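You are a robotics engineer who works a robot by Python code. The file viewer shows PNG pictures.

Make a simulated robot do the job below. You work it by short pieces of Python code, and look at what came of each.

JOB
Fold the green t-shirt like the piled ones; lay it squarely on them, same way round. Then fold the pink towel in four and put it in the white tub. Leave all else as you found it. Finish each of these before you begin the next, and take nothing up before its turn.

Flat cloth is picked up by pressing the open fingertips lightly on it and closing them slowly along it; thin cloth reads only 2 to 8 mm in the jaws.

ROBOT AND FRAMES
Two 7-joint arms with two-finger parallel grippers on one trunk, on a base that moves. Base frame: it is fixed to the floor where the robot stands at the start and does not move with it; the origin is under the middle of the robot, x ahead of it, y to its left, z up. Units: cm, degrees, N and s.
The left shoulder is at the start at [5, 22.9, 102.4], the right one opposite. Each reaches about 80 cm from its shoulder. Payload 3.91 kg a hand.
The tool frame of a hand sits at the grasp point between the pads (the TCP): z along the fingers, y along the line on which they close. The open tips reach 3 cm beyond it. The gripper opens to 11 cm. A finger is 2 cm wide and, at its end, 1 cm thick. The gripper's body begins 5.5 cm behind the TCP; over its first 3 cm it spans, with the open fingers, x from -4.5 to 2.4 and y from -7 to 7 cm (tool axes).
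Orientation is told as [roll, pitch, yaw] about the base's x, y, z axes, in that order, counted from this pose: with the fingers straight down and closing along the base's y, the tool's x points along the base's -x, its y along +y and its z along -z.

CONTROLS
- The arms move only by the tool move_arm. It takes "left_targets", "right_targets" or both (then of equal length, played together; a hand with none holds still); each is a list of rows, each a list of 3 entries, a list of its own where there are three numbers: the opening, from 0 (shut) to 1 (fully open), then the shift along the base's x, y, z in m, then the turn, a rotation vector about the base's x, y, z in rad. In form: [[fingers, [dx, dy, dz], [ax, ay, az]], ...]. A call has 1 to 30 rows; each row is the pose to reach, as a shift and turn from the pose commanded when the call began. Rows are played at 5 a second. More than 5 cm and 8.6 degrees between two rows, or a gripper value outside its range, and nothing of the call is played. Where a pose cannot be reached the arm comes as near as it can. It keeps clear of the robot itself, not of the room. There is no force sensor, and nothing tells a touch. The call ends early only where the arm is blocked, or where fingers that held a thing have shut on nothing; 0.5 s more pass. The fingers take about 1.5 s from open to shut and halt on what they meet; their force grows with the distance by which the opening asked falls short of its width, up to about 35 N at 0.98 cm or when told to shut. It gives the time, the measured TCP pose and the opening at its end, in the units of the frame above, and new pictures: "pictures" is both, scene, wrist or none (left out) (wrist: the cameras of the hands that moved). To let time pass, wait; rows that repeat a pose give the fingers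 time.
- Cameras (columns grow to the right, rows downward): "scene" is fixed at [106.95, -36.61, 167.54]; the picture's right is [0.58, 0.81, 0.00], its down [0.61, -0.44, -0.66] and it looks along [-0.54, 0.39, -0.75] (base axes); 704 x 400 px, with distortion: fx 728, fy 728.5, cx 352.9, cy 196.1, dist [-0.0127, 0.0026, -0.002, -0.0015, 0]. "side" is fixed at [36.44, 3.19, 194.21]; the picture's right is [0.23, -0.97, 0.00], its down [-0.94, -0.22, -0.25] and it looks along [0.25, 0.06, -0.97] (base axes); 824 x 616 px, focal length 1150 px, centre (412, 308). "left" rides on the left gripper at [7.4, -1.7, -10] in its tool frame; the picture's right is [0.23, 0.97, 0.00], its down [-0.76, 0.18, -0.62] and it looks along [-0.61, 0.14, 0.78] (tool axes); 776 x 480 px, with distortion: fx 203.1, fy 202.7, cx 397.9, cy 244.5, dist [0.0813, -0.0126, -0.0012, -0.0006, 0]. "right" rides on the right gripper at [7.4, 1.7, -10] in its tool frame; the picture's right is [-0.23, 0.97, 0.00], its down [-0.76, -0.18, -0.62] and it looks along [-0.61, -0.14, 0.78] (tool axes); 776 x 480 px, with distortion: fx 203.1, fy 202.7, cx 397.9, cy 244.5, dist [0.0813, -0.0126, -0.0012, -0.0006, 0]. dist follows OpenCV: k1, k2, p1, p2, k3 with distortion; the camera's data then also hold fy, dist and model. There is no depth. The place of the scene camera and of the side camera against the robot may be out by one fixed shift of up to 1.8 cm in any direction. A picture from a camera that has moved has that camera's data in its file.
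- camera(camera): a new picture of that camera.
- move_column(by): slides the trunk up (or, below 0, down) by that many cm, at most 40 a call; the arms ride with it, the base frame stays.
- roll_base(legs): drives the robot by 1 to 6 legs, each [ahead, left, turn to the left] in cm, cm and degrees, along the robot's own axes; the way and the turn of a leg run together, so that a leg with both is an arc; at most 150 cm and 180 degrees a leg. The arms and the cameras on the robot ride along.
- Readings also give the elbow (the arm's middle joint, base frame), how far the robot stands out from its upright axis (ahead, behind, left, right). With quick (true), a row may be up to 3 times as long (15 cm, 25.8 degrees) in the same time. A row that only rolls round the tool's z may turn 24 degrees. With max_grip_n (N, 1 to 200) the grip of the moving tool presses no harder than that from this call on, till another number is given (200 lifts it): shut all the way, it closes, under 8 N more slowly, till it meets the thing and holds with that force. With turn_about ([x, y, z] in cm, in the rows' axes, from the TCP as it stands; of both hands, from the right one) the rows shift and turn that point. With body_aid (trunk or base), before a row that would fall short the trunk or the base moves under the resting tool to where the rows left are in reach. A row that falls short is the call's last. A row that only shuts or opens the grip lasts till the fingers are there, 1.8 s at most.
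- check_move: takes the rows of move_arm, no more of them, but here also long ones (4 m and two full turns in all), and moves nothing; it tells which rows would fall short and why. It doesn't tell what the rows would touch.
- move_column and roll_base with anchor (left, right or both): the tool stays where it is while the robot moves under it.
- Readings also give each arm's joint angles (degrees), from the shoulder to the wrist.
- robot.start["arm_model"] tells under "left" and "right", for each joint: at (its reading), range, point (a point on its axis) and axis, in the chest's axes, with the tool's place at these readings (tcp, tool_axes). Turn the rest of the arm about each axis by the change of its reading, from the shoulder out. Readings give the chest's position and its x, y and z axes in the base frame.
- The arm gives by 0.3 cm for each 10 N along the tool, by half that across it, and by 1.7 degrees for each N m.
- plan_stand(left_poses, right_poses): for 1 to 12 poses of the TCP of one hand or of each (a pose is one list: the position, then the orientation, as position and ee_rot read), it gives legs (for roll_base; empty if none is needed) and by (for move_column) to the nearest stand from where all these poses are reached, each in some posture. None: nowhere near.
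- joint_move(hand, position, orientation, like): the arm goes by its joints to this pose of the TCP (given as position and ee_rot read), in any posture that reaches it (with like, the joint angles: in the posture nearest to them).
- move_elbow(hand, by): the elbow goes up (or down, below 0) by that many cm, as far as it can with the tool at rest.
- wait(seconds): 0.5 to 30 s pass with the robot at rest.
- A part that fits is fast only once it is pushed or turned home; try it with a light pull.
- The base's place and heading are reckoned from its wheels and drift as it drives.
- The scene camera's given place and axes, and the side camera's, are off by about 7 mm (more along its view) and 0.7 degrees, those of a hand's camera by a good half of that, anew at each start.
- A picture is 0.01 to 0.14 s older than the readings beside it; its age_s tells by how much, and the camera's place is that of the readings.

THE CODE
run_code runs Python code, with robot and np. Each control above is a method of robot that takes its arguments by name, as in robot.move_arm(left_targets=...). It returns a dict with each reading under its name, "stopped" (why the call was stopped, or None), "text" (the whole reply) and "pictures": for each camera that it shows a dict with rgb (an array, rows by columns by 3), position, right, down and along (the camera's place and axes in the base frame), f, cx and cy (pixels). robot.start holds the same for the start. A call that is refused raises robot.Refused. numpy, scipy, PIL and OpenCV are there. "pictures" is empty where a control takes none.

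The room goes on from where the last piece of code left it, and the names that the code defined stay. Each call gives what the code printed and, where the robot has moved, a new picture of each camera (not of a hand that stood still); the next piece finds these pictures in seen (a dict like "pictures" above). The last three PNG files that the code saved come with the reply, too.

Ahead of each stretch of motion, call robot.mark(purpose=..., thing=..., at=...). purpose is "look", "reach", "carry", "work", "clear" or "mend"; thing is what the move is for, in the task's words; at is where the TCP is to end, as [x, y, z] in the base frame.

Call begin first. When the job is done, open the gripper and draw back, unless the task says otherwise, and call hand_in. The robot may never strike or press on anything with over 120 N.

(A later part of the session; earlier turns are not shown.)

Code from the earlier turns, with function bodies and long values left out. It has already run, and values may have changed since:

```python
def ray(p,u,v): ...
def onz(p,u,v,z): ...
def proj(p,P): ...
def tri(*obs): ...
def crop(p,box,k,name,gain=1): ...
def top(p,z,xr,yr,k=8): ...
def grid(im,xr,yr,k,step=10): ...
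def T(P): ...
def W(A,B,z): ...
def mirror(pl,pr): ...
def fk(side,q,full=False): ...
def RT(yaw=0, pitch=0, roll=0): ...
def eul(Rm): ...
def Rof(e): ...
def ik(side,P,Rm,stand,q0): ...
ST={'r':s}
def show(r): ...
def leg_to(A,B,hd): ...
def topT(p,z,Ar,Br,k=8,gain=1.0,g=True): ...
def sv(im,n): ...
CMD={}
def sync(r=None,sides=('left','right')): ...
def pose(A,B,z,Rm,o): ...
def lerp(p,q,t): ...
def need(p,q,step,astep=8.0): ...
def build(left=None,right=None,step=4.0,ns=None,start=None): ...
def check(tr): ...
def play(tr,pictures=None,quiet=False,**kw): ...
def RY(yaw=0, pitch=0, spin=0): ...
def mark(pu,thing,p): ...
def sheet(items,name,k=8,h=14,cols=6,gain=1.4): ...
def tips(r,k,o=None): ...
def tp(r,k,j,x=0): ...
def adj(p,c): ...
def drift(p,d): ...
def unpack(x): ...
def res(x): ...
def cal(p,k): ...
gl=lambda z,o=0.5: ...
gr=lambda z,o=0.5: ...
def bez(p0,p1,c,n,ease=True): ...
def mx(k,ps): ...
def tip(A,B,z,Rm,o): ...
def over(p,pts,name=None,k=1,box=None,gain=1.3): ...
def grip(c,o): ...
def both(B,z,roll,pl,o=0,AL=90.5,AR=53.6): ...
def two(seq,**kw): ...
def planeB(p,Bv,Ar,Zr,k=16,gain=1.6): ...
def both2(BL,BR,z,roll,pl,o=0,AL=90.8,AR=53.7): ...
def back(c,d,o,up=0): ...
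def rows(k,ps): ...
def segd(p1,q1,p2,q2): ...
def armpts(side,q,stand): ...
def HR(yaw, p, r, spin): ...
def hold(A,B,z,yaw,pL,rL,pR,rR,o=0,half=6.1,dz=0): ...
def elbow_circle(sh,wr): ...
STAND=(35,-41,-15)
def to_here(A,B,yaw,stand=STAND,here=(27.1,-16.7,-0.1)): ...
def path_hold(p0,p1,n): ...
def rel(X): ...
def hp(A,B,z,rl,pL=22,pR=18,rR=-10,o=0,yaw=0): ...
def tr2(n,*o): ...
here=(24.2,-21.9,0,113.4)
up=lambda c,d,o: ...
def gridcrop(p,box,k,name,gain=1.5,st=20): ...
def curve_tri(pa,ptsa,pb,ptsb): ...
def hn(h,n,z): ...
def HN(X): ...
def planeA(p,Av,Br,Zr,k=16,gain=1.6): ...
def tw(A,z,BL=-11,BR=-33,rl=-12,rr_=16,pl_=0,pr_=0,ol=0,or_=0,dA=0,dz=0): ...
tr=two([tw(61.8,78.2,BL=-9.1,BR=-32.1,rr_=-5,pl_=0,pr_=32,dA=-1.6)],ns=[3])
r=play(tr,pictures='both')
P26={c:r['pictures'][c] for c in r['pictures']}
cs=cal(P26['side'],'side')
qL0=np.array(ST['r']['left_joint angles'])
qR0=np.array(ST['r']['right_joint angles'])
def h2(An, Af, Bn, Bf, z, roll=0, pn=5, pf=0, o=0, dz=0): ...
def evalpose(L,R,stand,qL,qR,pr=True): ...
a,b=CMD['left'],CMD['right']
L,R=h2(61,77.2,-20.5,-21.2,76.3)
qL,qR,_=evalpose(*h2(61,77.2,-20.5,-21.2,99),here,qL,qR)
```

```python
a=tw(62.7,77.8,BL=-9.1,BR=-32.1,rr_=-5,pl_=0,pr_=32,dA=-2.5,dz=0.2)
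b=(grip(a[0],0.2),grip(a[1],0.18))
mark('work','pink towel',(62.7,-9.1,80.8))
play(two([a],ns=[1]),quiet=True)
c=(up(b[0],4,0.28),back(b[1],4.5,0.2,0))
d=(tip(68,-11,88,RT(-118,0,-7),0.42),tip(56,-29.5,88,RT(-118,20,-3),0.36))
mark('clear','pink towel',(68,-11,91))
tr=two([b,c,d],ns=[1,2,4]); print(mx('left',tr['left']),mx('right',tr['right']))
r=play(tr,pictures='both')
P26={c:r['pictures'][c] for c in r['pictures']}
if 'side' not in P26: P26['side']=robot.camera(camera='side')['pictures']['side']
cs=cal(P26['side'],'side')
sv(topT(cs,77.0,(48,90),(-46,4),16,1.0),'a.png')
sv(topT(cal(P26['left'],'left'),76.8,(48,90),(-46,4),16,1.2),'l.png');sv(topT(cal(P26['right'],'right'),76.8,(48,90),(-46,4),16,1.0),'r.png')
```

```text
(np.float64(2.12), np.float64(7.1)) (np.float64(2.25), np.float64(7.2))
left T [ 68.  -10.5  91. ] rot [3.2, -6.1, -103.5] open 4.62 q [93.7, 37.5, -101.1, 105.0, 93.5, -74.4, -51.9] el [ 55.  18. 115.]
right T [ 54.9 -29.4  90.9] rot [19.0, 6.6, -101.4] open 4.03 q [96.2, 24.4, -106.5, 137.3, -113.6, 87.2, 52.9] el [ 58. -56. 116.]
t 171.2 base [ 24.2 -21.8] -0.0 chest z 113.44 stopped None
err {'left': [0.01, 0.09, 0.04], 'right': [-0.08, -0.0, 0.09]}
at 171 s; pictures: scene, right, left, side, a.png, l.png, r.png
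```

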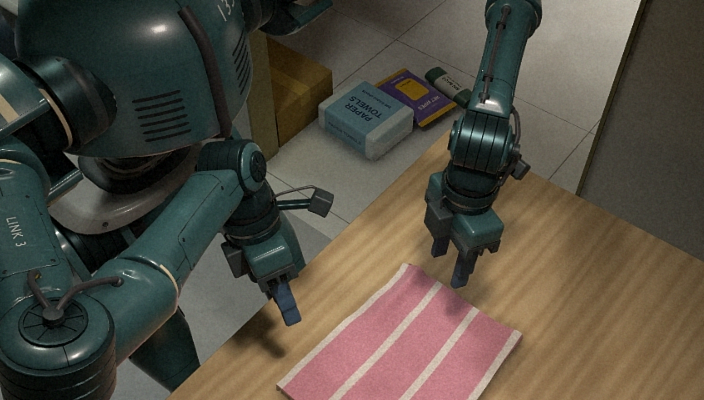

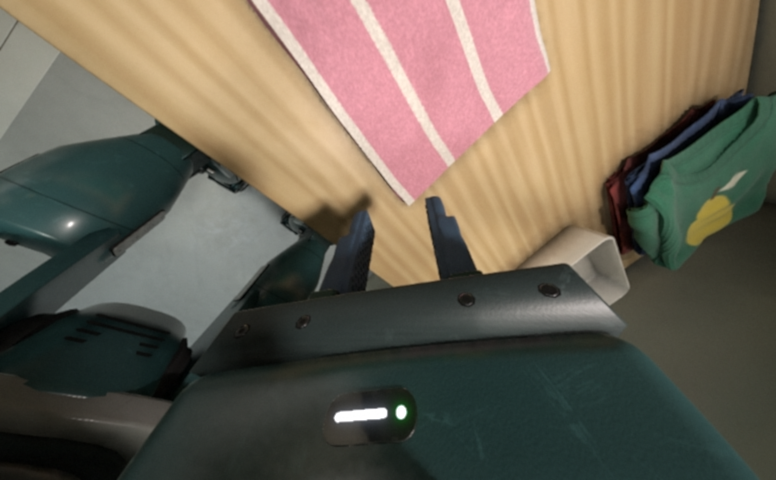

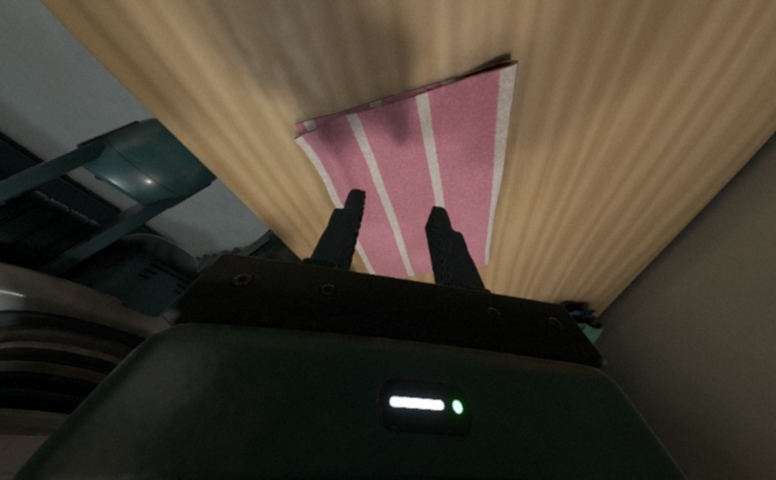

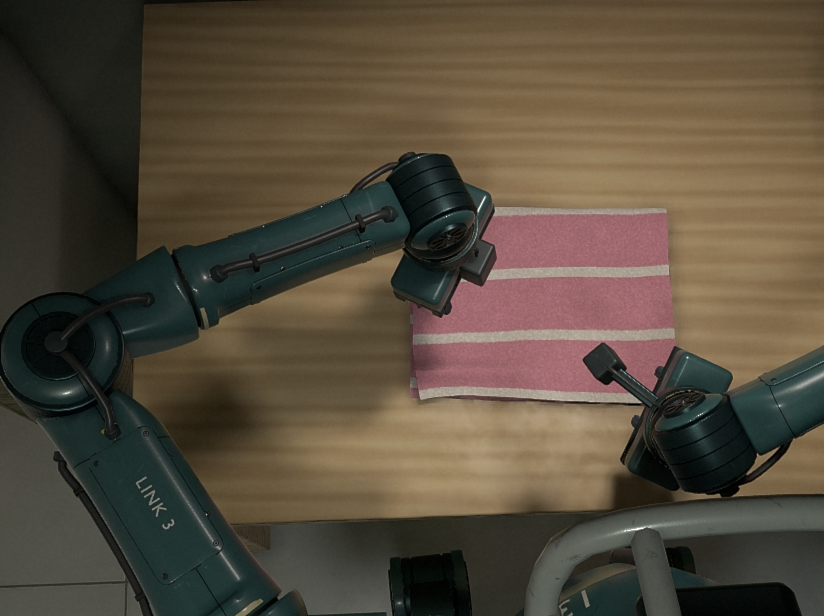

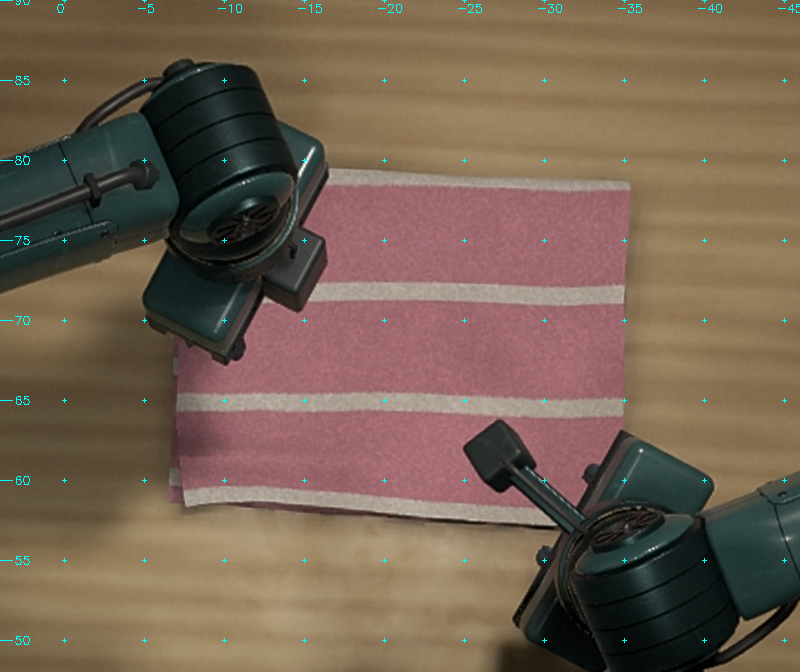

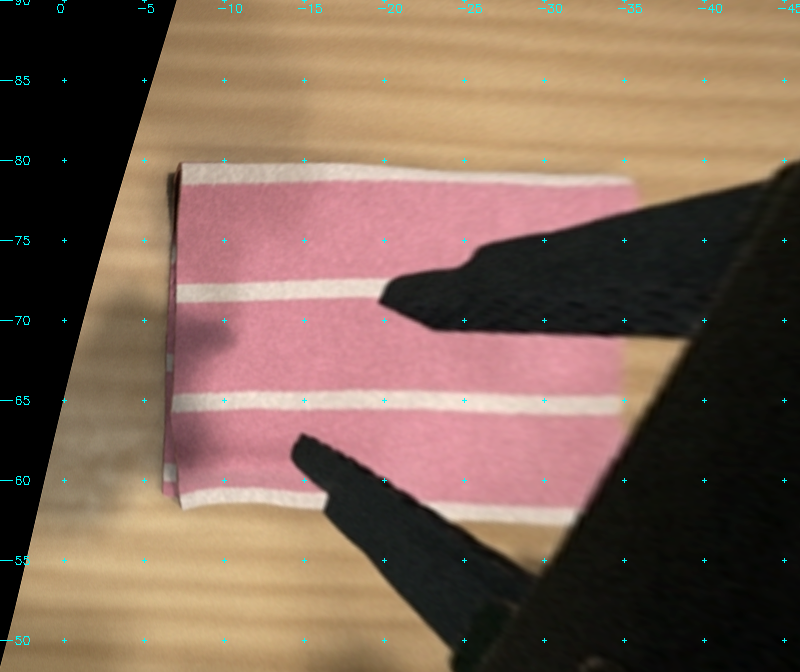

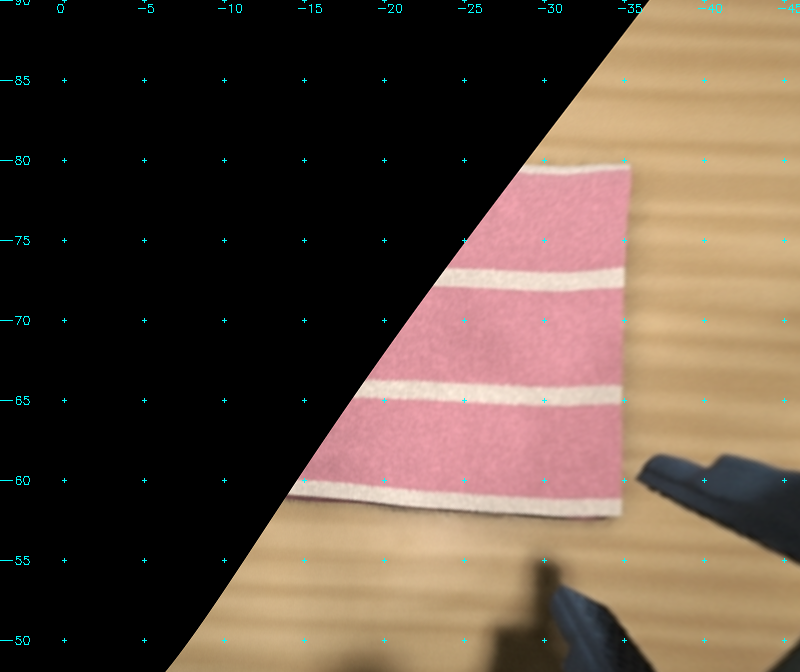

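```python
L,R=h2(61.0,77.0,-20.7,-21.2,76.5,pn=4,pf=0,o=0.55)
Lh,Rh=up(L,2.0,0.55),up(R,2.0,0.55)
tr={'left':bez(CMD['left'],Lh,(76.5,-20.5,90),11),'right':bez(CMD['right'],Rh,(60.3,-21.5,90),11)}
t2=two([(up(L,0.7,0.55),up(R,0.7,0.55)),(L,R)],start={'left':Lh,'right':Rh})
for k in tr: tr[k]+=t2[k]
print(mx('left',tr['left']),mx('right',tr['right'])); check(tr)
```

```text
(np.float64(2.11), np.float64(7.1)) (np.float64(1.61), np.float64(7.3))
13 rows; every row is in reach
at 171 s; pictures: scene, side
```

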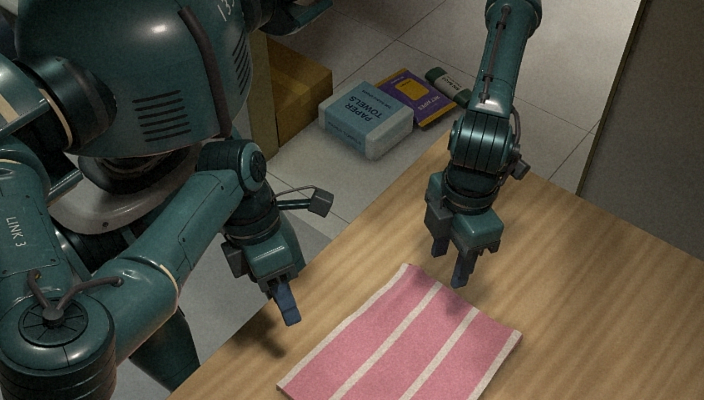

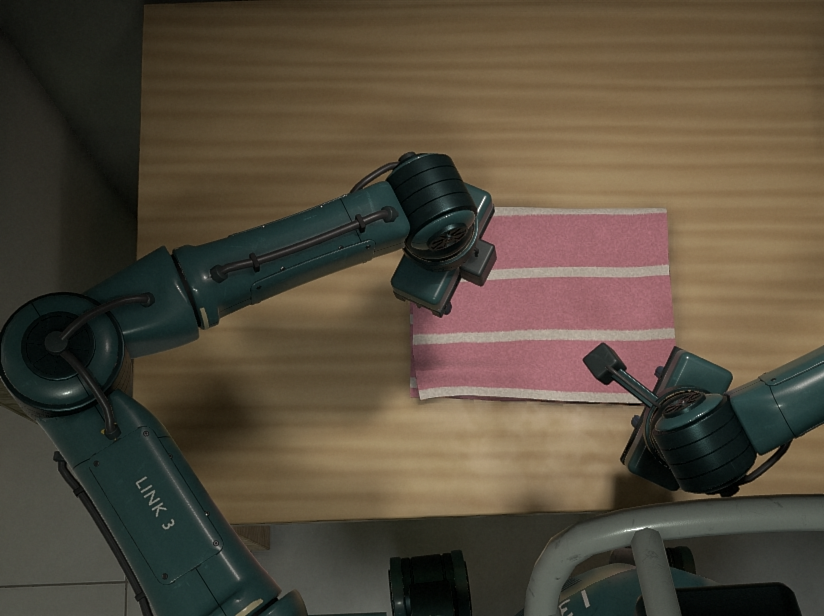

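```python
mark('reach','pink towel',(61,-20.7,79.5))
r=play(tr,pictures='both')
P27={c:r['pictures'][c] for c in r['pictures']}
crop(P27['left'],(160,60,660,330),2,'l.png',1.4);crop(P27['right'],(140,40,640,310),2,'r.png')
crop(P27['scene'],(250,230,550,400),3,'a.png',1.3)
```

```text
left T [ 77.  -21.1  79.8] rot [0.0, 0.2, -165.3] open 6.05 q [80.7, 4.8, -104.6, 60.0, 89.4, -72.0, -123.8] el [ 60.   2. 108.]
right T [ 60.8 -20.7  79.7] rot [0.1, 3.9, -164.9] open 5.95 q [75.9, 12.8, -102.5, 101.4, -110.9, 78.1, 92.7] el [ 59. -50. 106.]
t 174.6 base [ 24.2 -21.8] -0.0 chest z 113.42 stopped None
err {'left': [-0.04, 0.05, 0.25], 'right': [-0.02, 0.02, 0.24]}
at 175 s; pictures: scene, right, left, side, l.png, r.png, a.png
```

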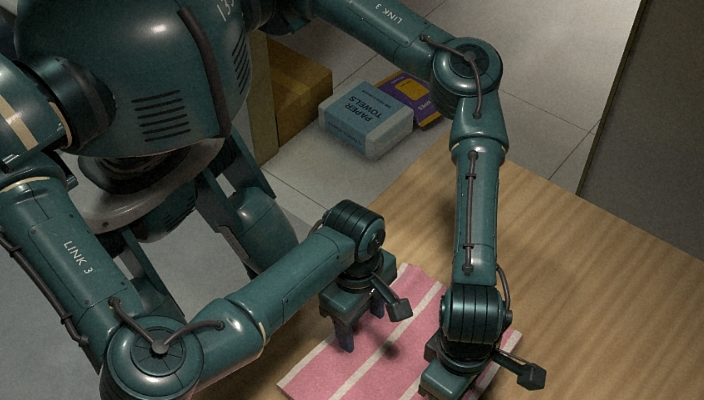

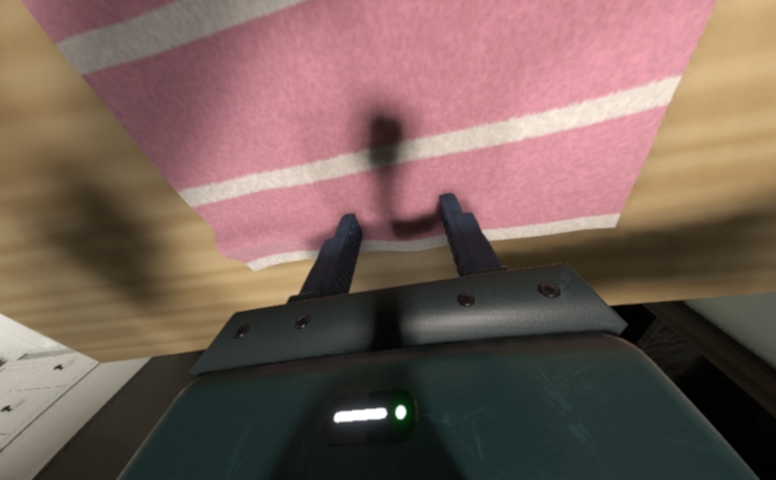

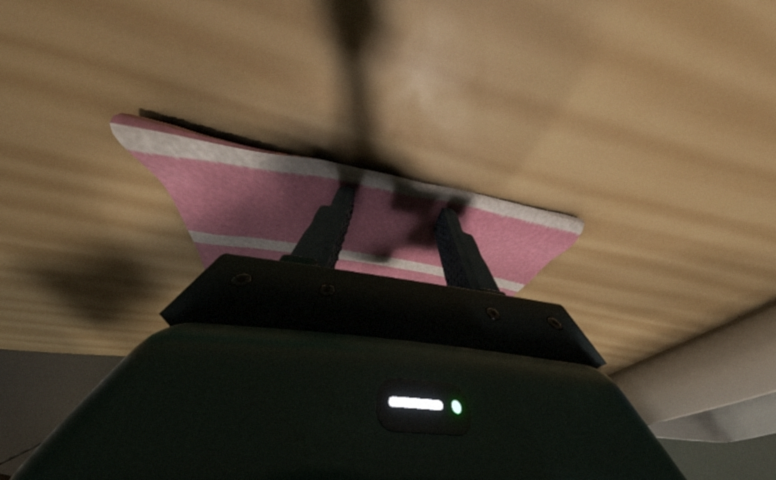

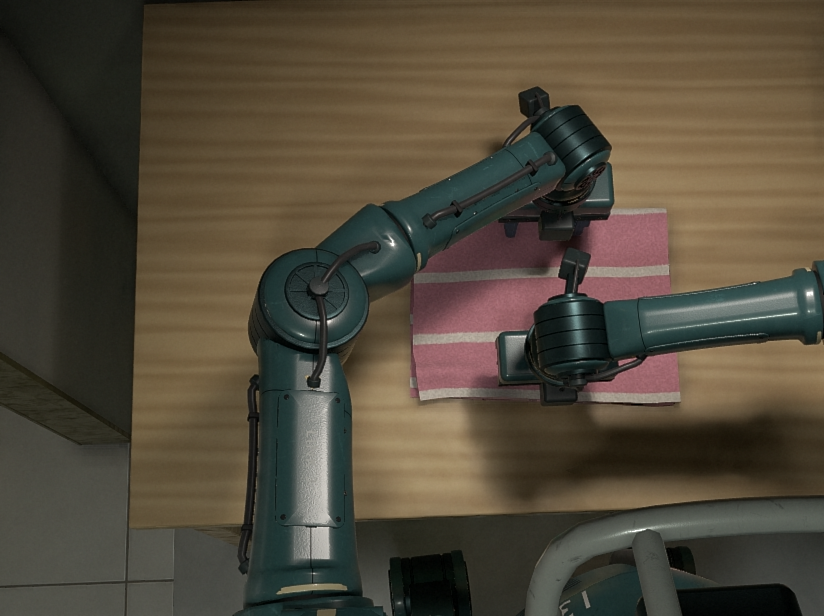

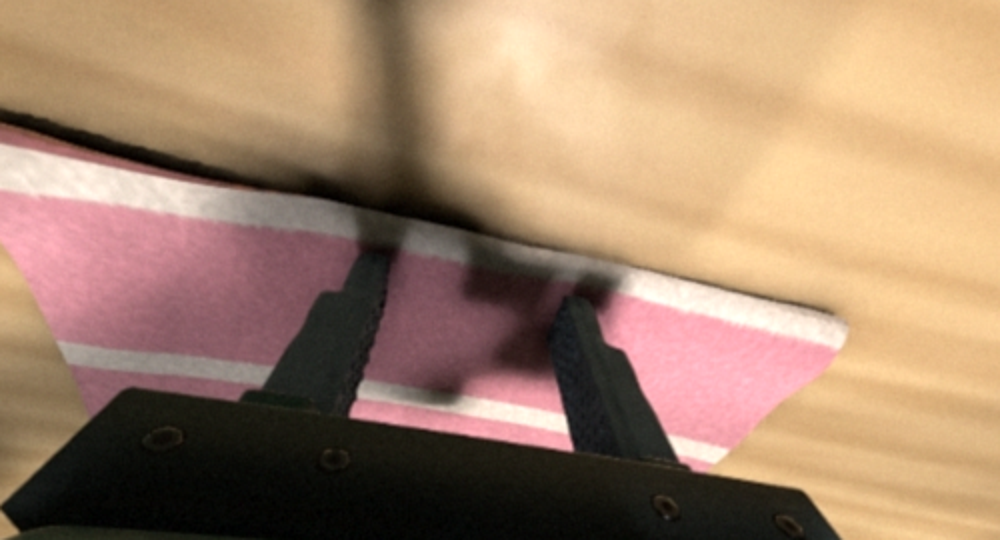

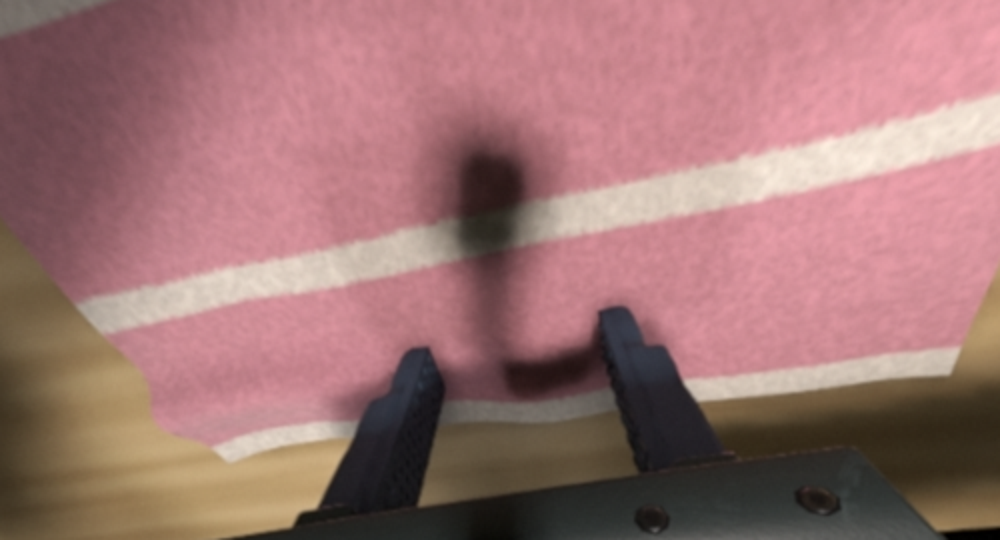

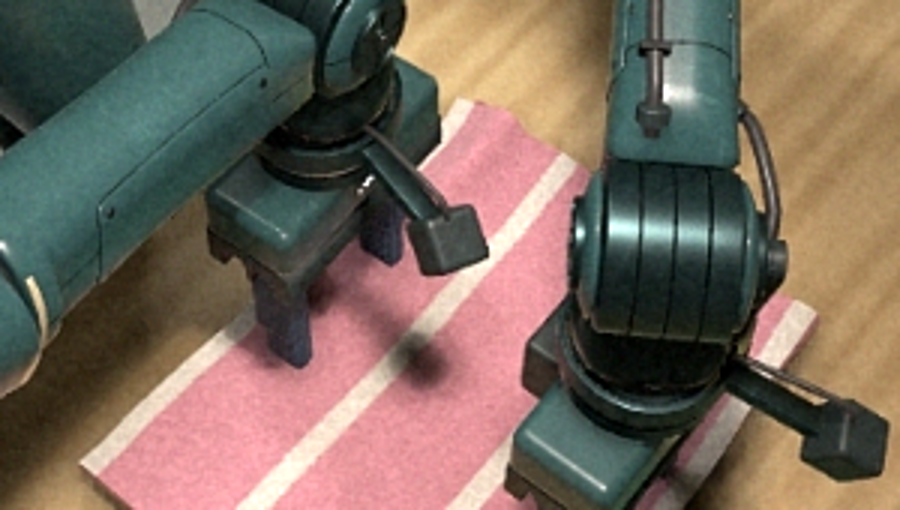

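```python
mark('work','pink towel',(61,-20.7,79.5))
tr=two([(up(L,-0.08,0.5),up(R,-0.08,0.5)),(up(L,-0.08,0.0),up(R,-0.08,0.0)),(up(L,-0.08,0.0),up(R,-0.08,0.0))],ns=[1,7,1])
r=play(tr,pictures='both')
P28={c:r['pictures'][c] for c in r['pictures']}
crop(P28['left'],(160,60,660,330),2,'l.png',1.4);crop(P28['right'],(140,40,640,310),2,'r.png')
crop(P28['scene'],(250,230,550,400),3,'a.png',1.3)
```

```text
left T [ 77.  -21.1  79.7] rot [-0.1, 0.1, -165.3] open 0.88 q [80.6, 4.7, -104.4, 59.8, 89.3, -72.3, -124.0] el [ 59.   1. 108.]
right T [ 60.9 -20.6  79.8] rot [0.0, 4.3, -165.0] open 0.91 q [76.0, 12.7, -102.4, 101.4, -111.2, 78.1, 92.9] el [ 59. -50. 106.]
t 178.6 base [ 24.2 -21.8] -0.0 chest z 113.42 stopped None
err {'left': [-0.03, 0.1, 0.29], 'right': [0.08, 0.13, 0.39]}
at 179 s; pictures: scene, right, left, side, l.png, r.png, a.png
```

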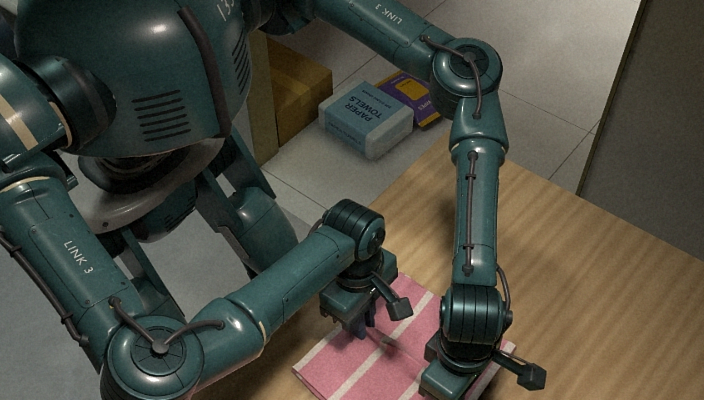

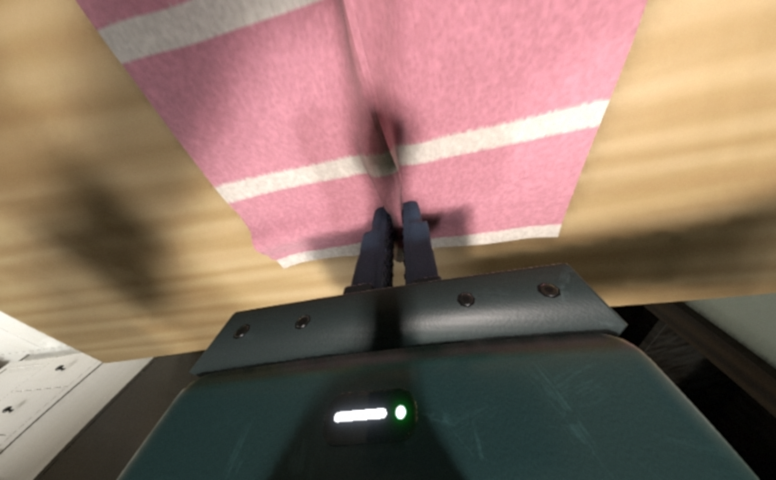

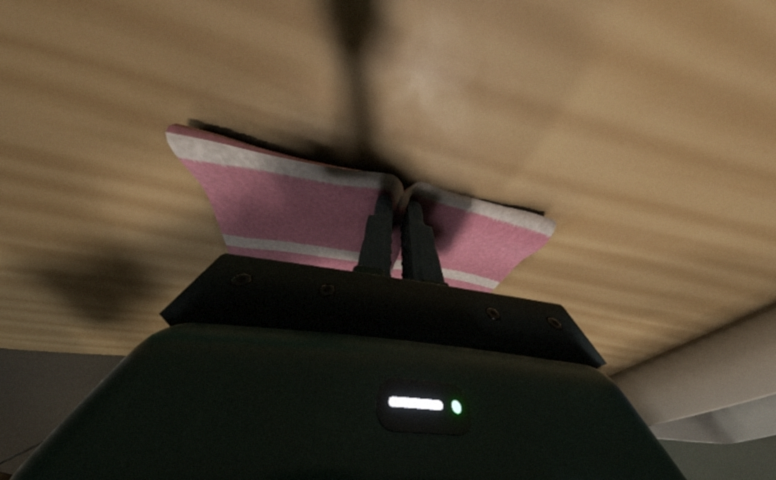

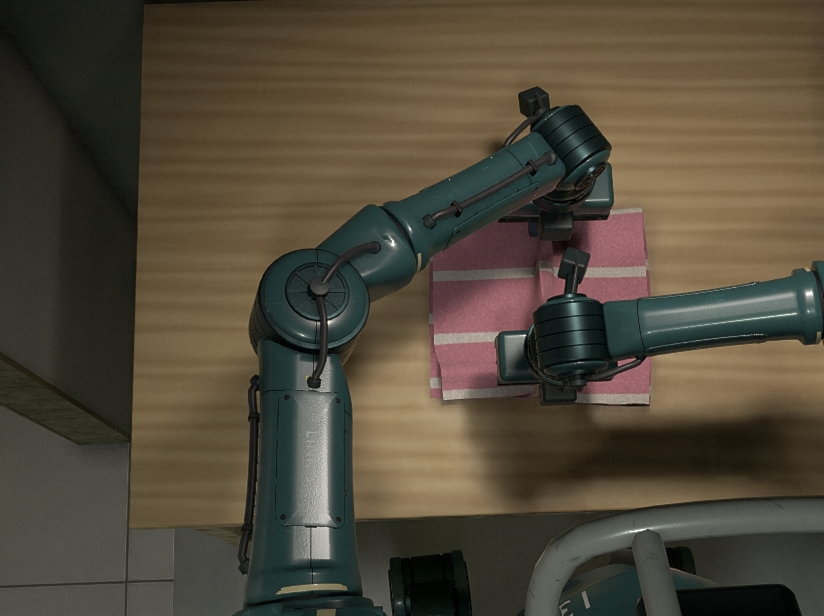

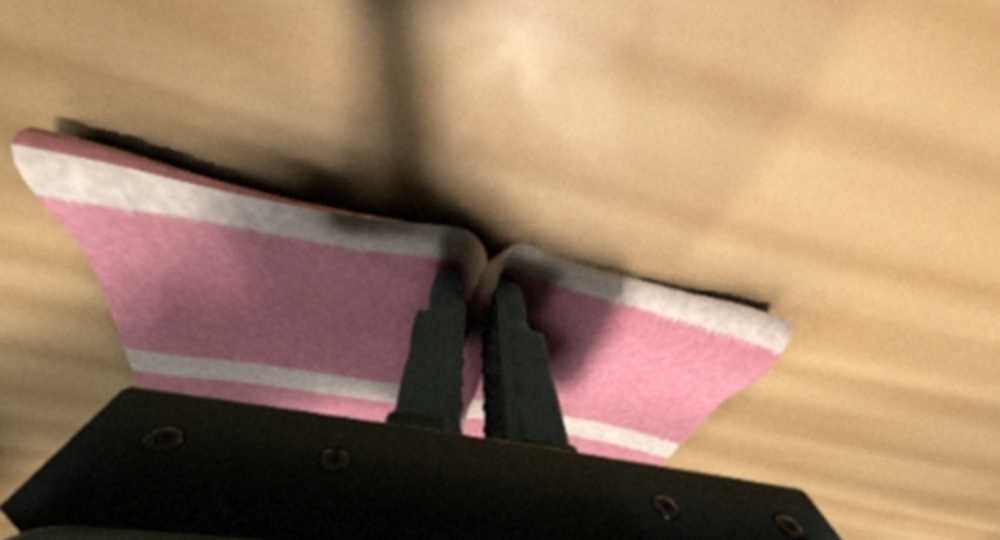

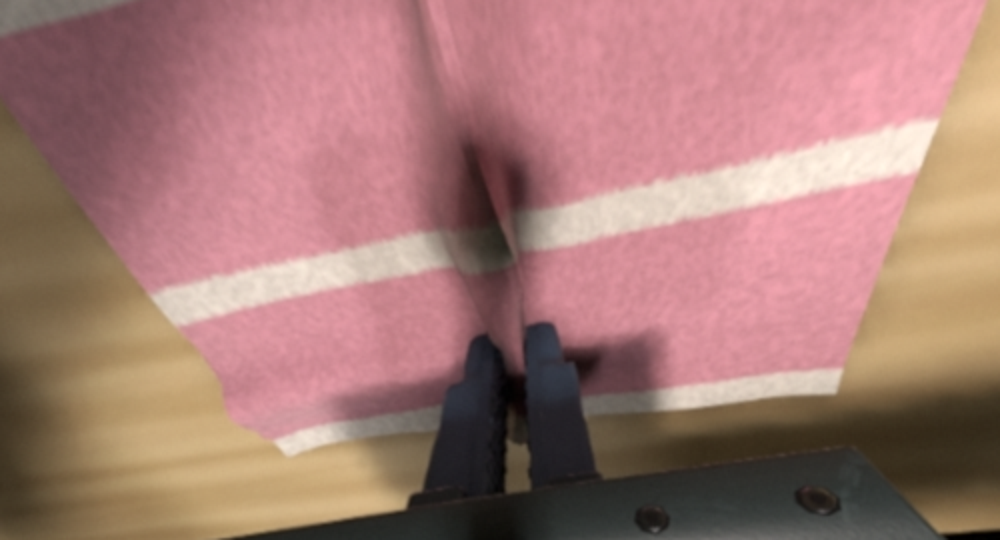

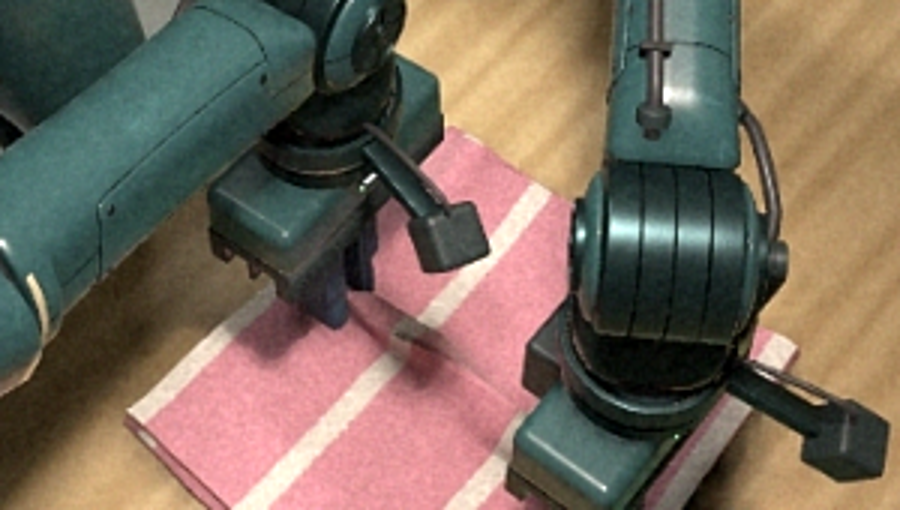

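```python
mark('work','pink towel',(61,-20.7,102))
tr=two([h2(61.0,77.1,-20.7,-21.2,78,pn=4),h2(60.9,77.1,-20.7,-21.2,89,pn=4),h2(60.9,77.1,-20.7,-21.2,97.5,pn=4),h2(60.9,77.1,-20.7,-21.2,99,pn=4)],step=[1.6,2.3,3,1.6])
r=play(tr,pictures='both')
P29={c:r['pictures'][c] for c in r['pictures']}
crop(P29['left'],(230,40,580,330),3,'l.png',1.4);crop(P29['right'],(200,0,600,310),2.6,'r.png')
crop(P29['scene'],(300,200,600,400),3,'a.png',1.5)
```

```text
left T [ 77.  -21.2 101.9] rot [0.1, -0.3, -165.5] open 0.84 q [101.1, 7.9, -93.7, 65.6, 101.1, -92.7, -122.9] el [ 59.   3. 119.]
right T [ 60.7 -20.7 102. ] rot [-0.1, 4.2, -165.0] open 0.88 q [96.1, 14.0, -82.0, 106.9, -85.7, 97.5, 93.3] el [ 59. -50. 117.]
t 181.1 base [ 24.2 -21.8] -0.0 chest z 113.33 stopped None
err {'left': [-0.11, 0.04, -0.09], 'right': [-0.0, 0.01, 0.02]}
at 182 s; pictures: scene, right, left, side, l.png, r.png, a.png
```

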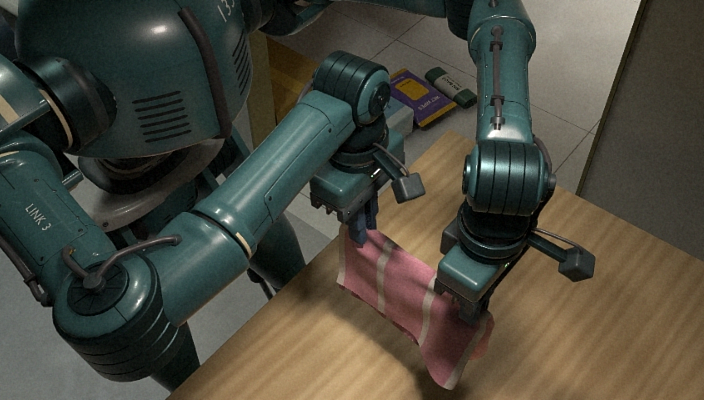

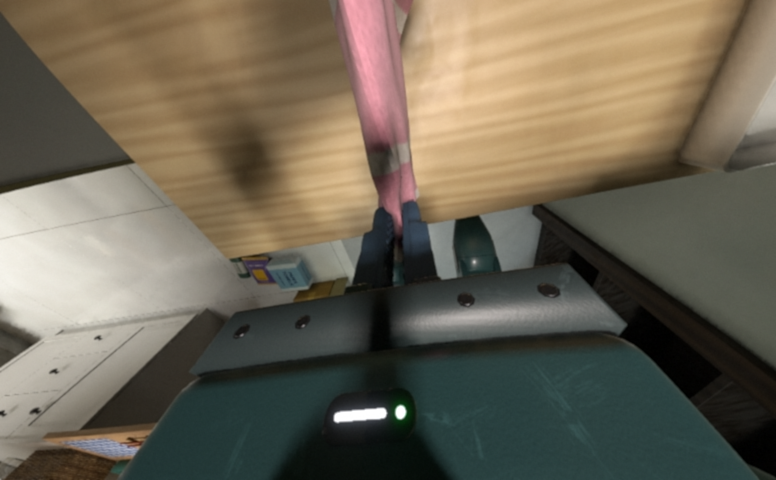

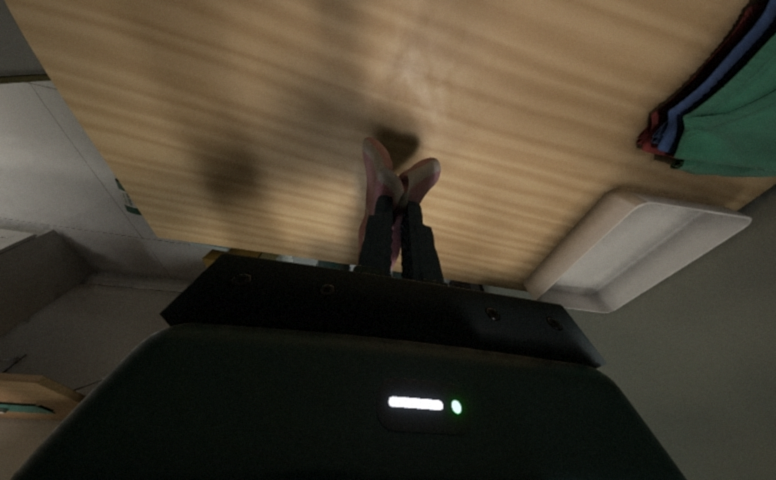

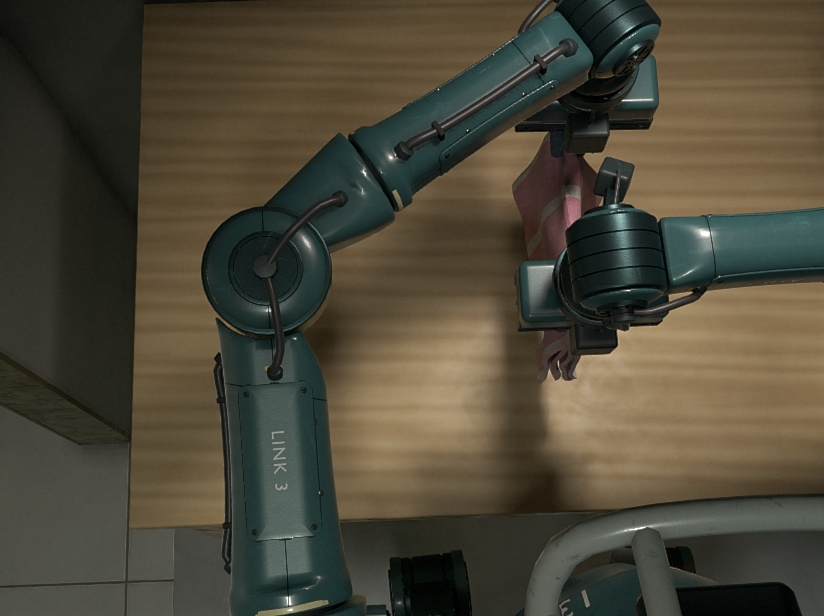

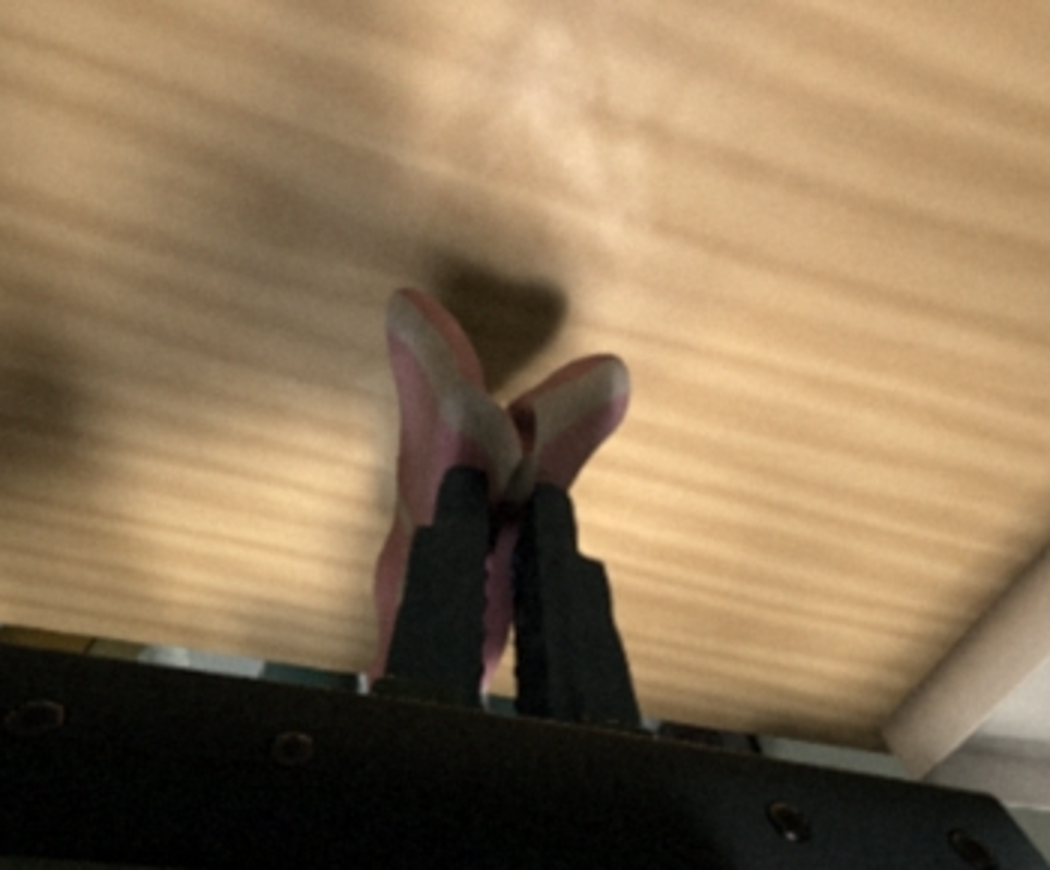

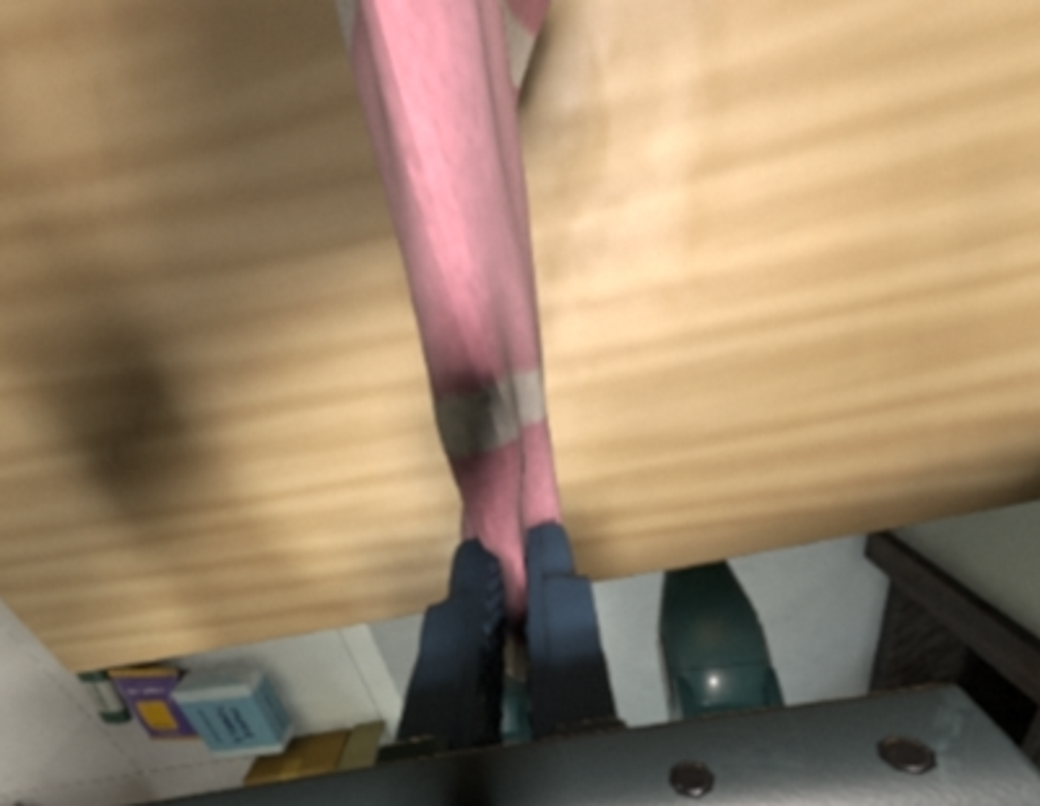

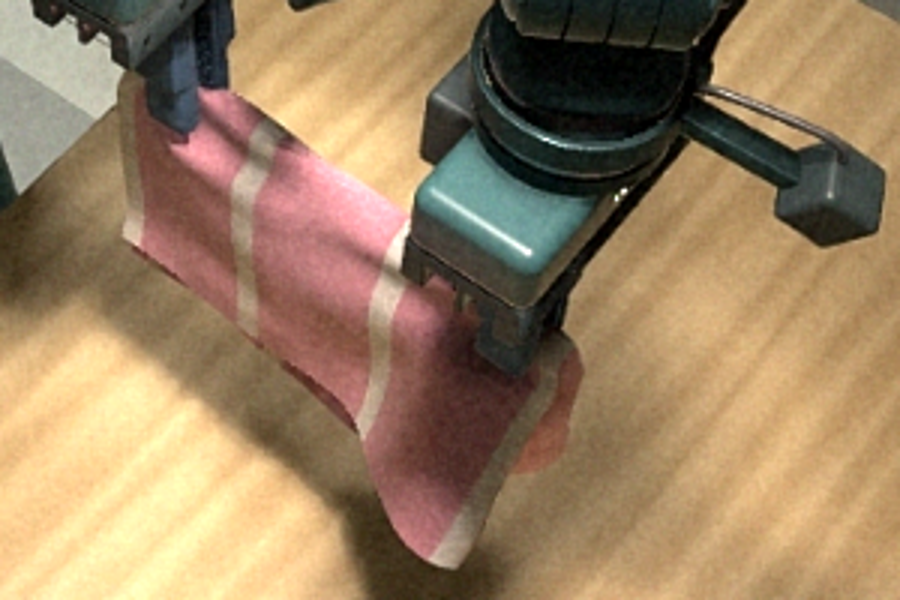

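```python
cr=cal(P29['right'],'right'); cl=cal(P29['left'],'left')
for z in (0,20,40,60,75): print(z,T(onz(cr,535,207,z)).round(0),T(onz(cr,541,225,z)).round(0),T(onz(cr,536,265,z)).round(0),T(onz(cr,700,335,z)).round(0))
sv(topT(cl,83.2,(44,86),(-88,-50),18,1.8),'l.png')
sv(topT(cr,0,(-70,50),(-110,30),5,2.2),'r.png')
print(leg_to(23,-29,-55))
```

```text
0 [  2. -86.   0.] [-11. -91.   0.] [-44. -93.   0.] [-144. -223.    0.]
20 [ 14. -75.  20.] [  3. -79.  20.] [-24. -80.  20.] [-106. -187.   20.]
40 [ 25. -63.  40.] [ 17. -67.  40.] [ -4. -68.  40.] [ -69. -152.   40.]
60 [ 37. -52.  60.] [ 31. -55.  60.] [ 16. -55.  60.] [ -31. -116.   60.]
75 [ 46. -44.  75.] [ 41. -46.  75.] [ 30. -46.  75.] [ -3. -90.  75.]
[2.3, -7.2, -55.0]
at 182 s; pictures: l.png, r.png
```

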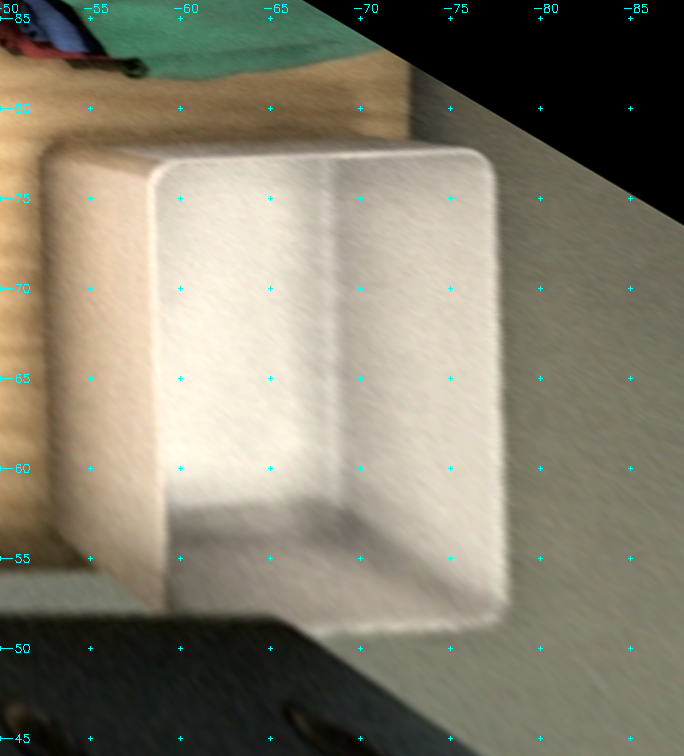

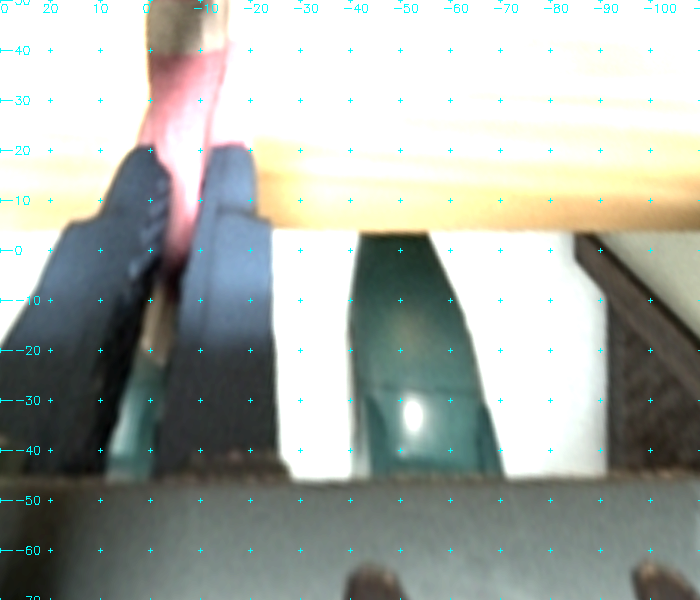

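```python
mark('carry','pink towel',(45,-58.4,102))
r=robot.roll_base(legs=[leg_to(23,-29,-55)])
show(r); sync(r); print(r['text'][:200])
P30={c:robot.camera(camera=c)['pictures'][c] for c in ('left','right','side','scene')}
cl=cal(P30['left'],'left'); cr=cal(P30['right'],'right')
sv(topT(cl,83.2,(44,86),(-88,-50),18,1.5),'l.png')
sv(topT(cr,83.2,(44,86),(-88,-50),18,1.0),'r.png')
```

```text
left T [ 54.3 -71.9 102. ] rot [0.0, -0.2, 140.4] open 0.8 q [101.2, 7.7, -93.7, 65.4, 101.1, -92.8, -122.4] el [ 64. -43. 119.]
right T [ 45.2 -58.3 102.1] rot [0.0, 4.1, 140.7] open 0.88 q [96.1, 14.0, -81.9, 106.8, -85.6, 97.6, 93.0] el [ 20. -74. 117.]
t 185.9 base [ 22.7 -28.9] -54.5 chest z 113.34 stopped None
t: 185.9
left_position: [70.95, -55.49, 102.0]
left_ee_rot: [0.0, -0.2, 140.4]
left_opening: 0.8
left_joint angles: [101.2, 7.7, -93.7, 65.4, 101.1, -92.8, -122.4]
left_elbow: [72.79, -25.61, 119.2]
r
at 188 s; pictures: scene, right, left, side, l.png, r.png
```

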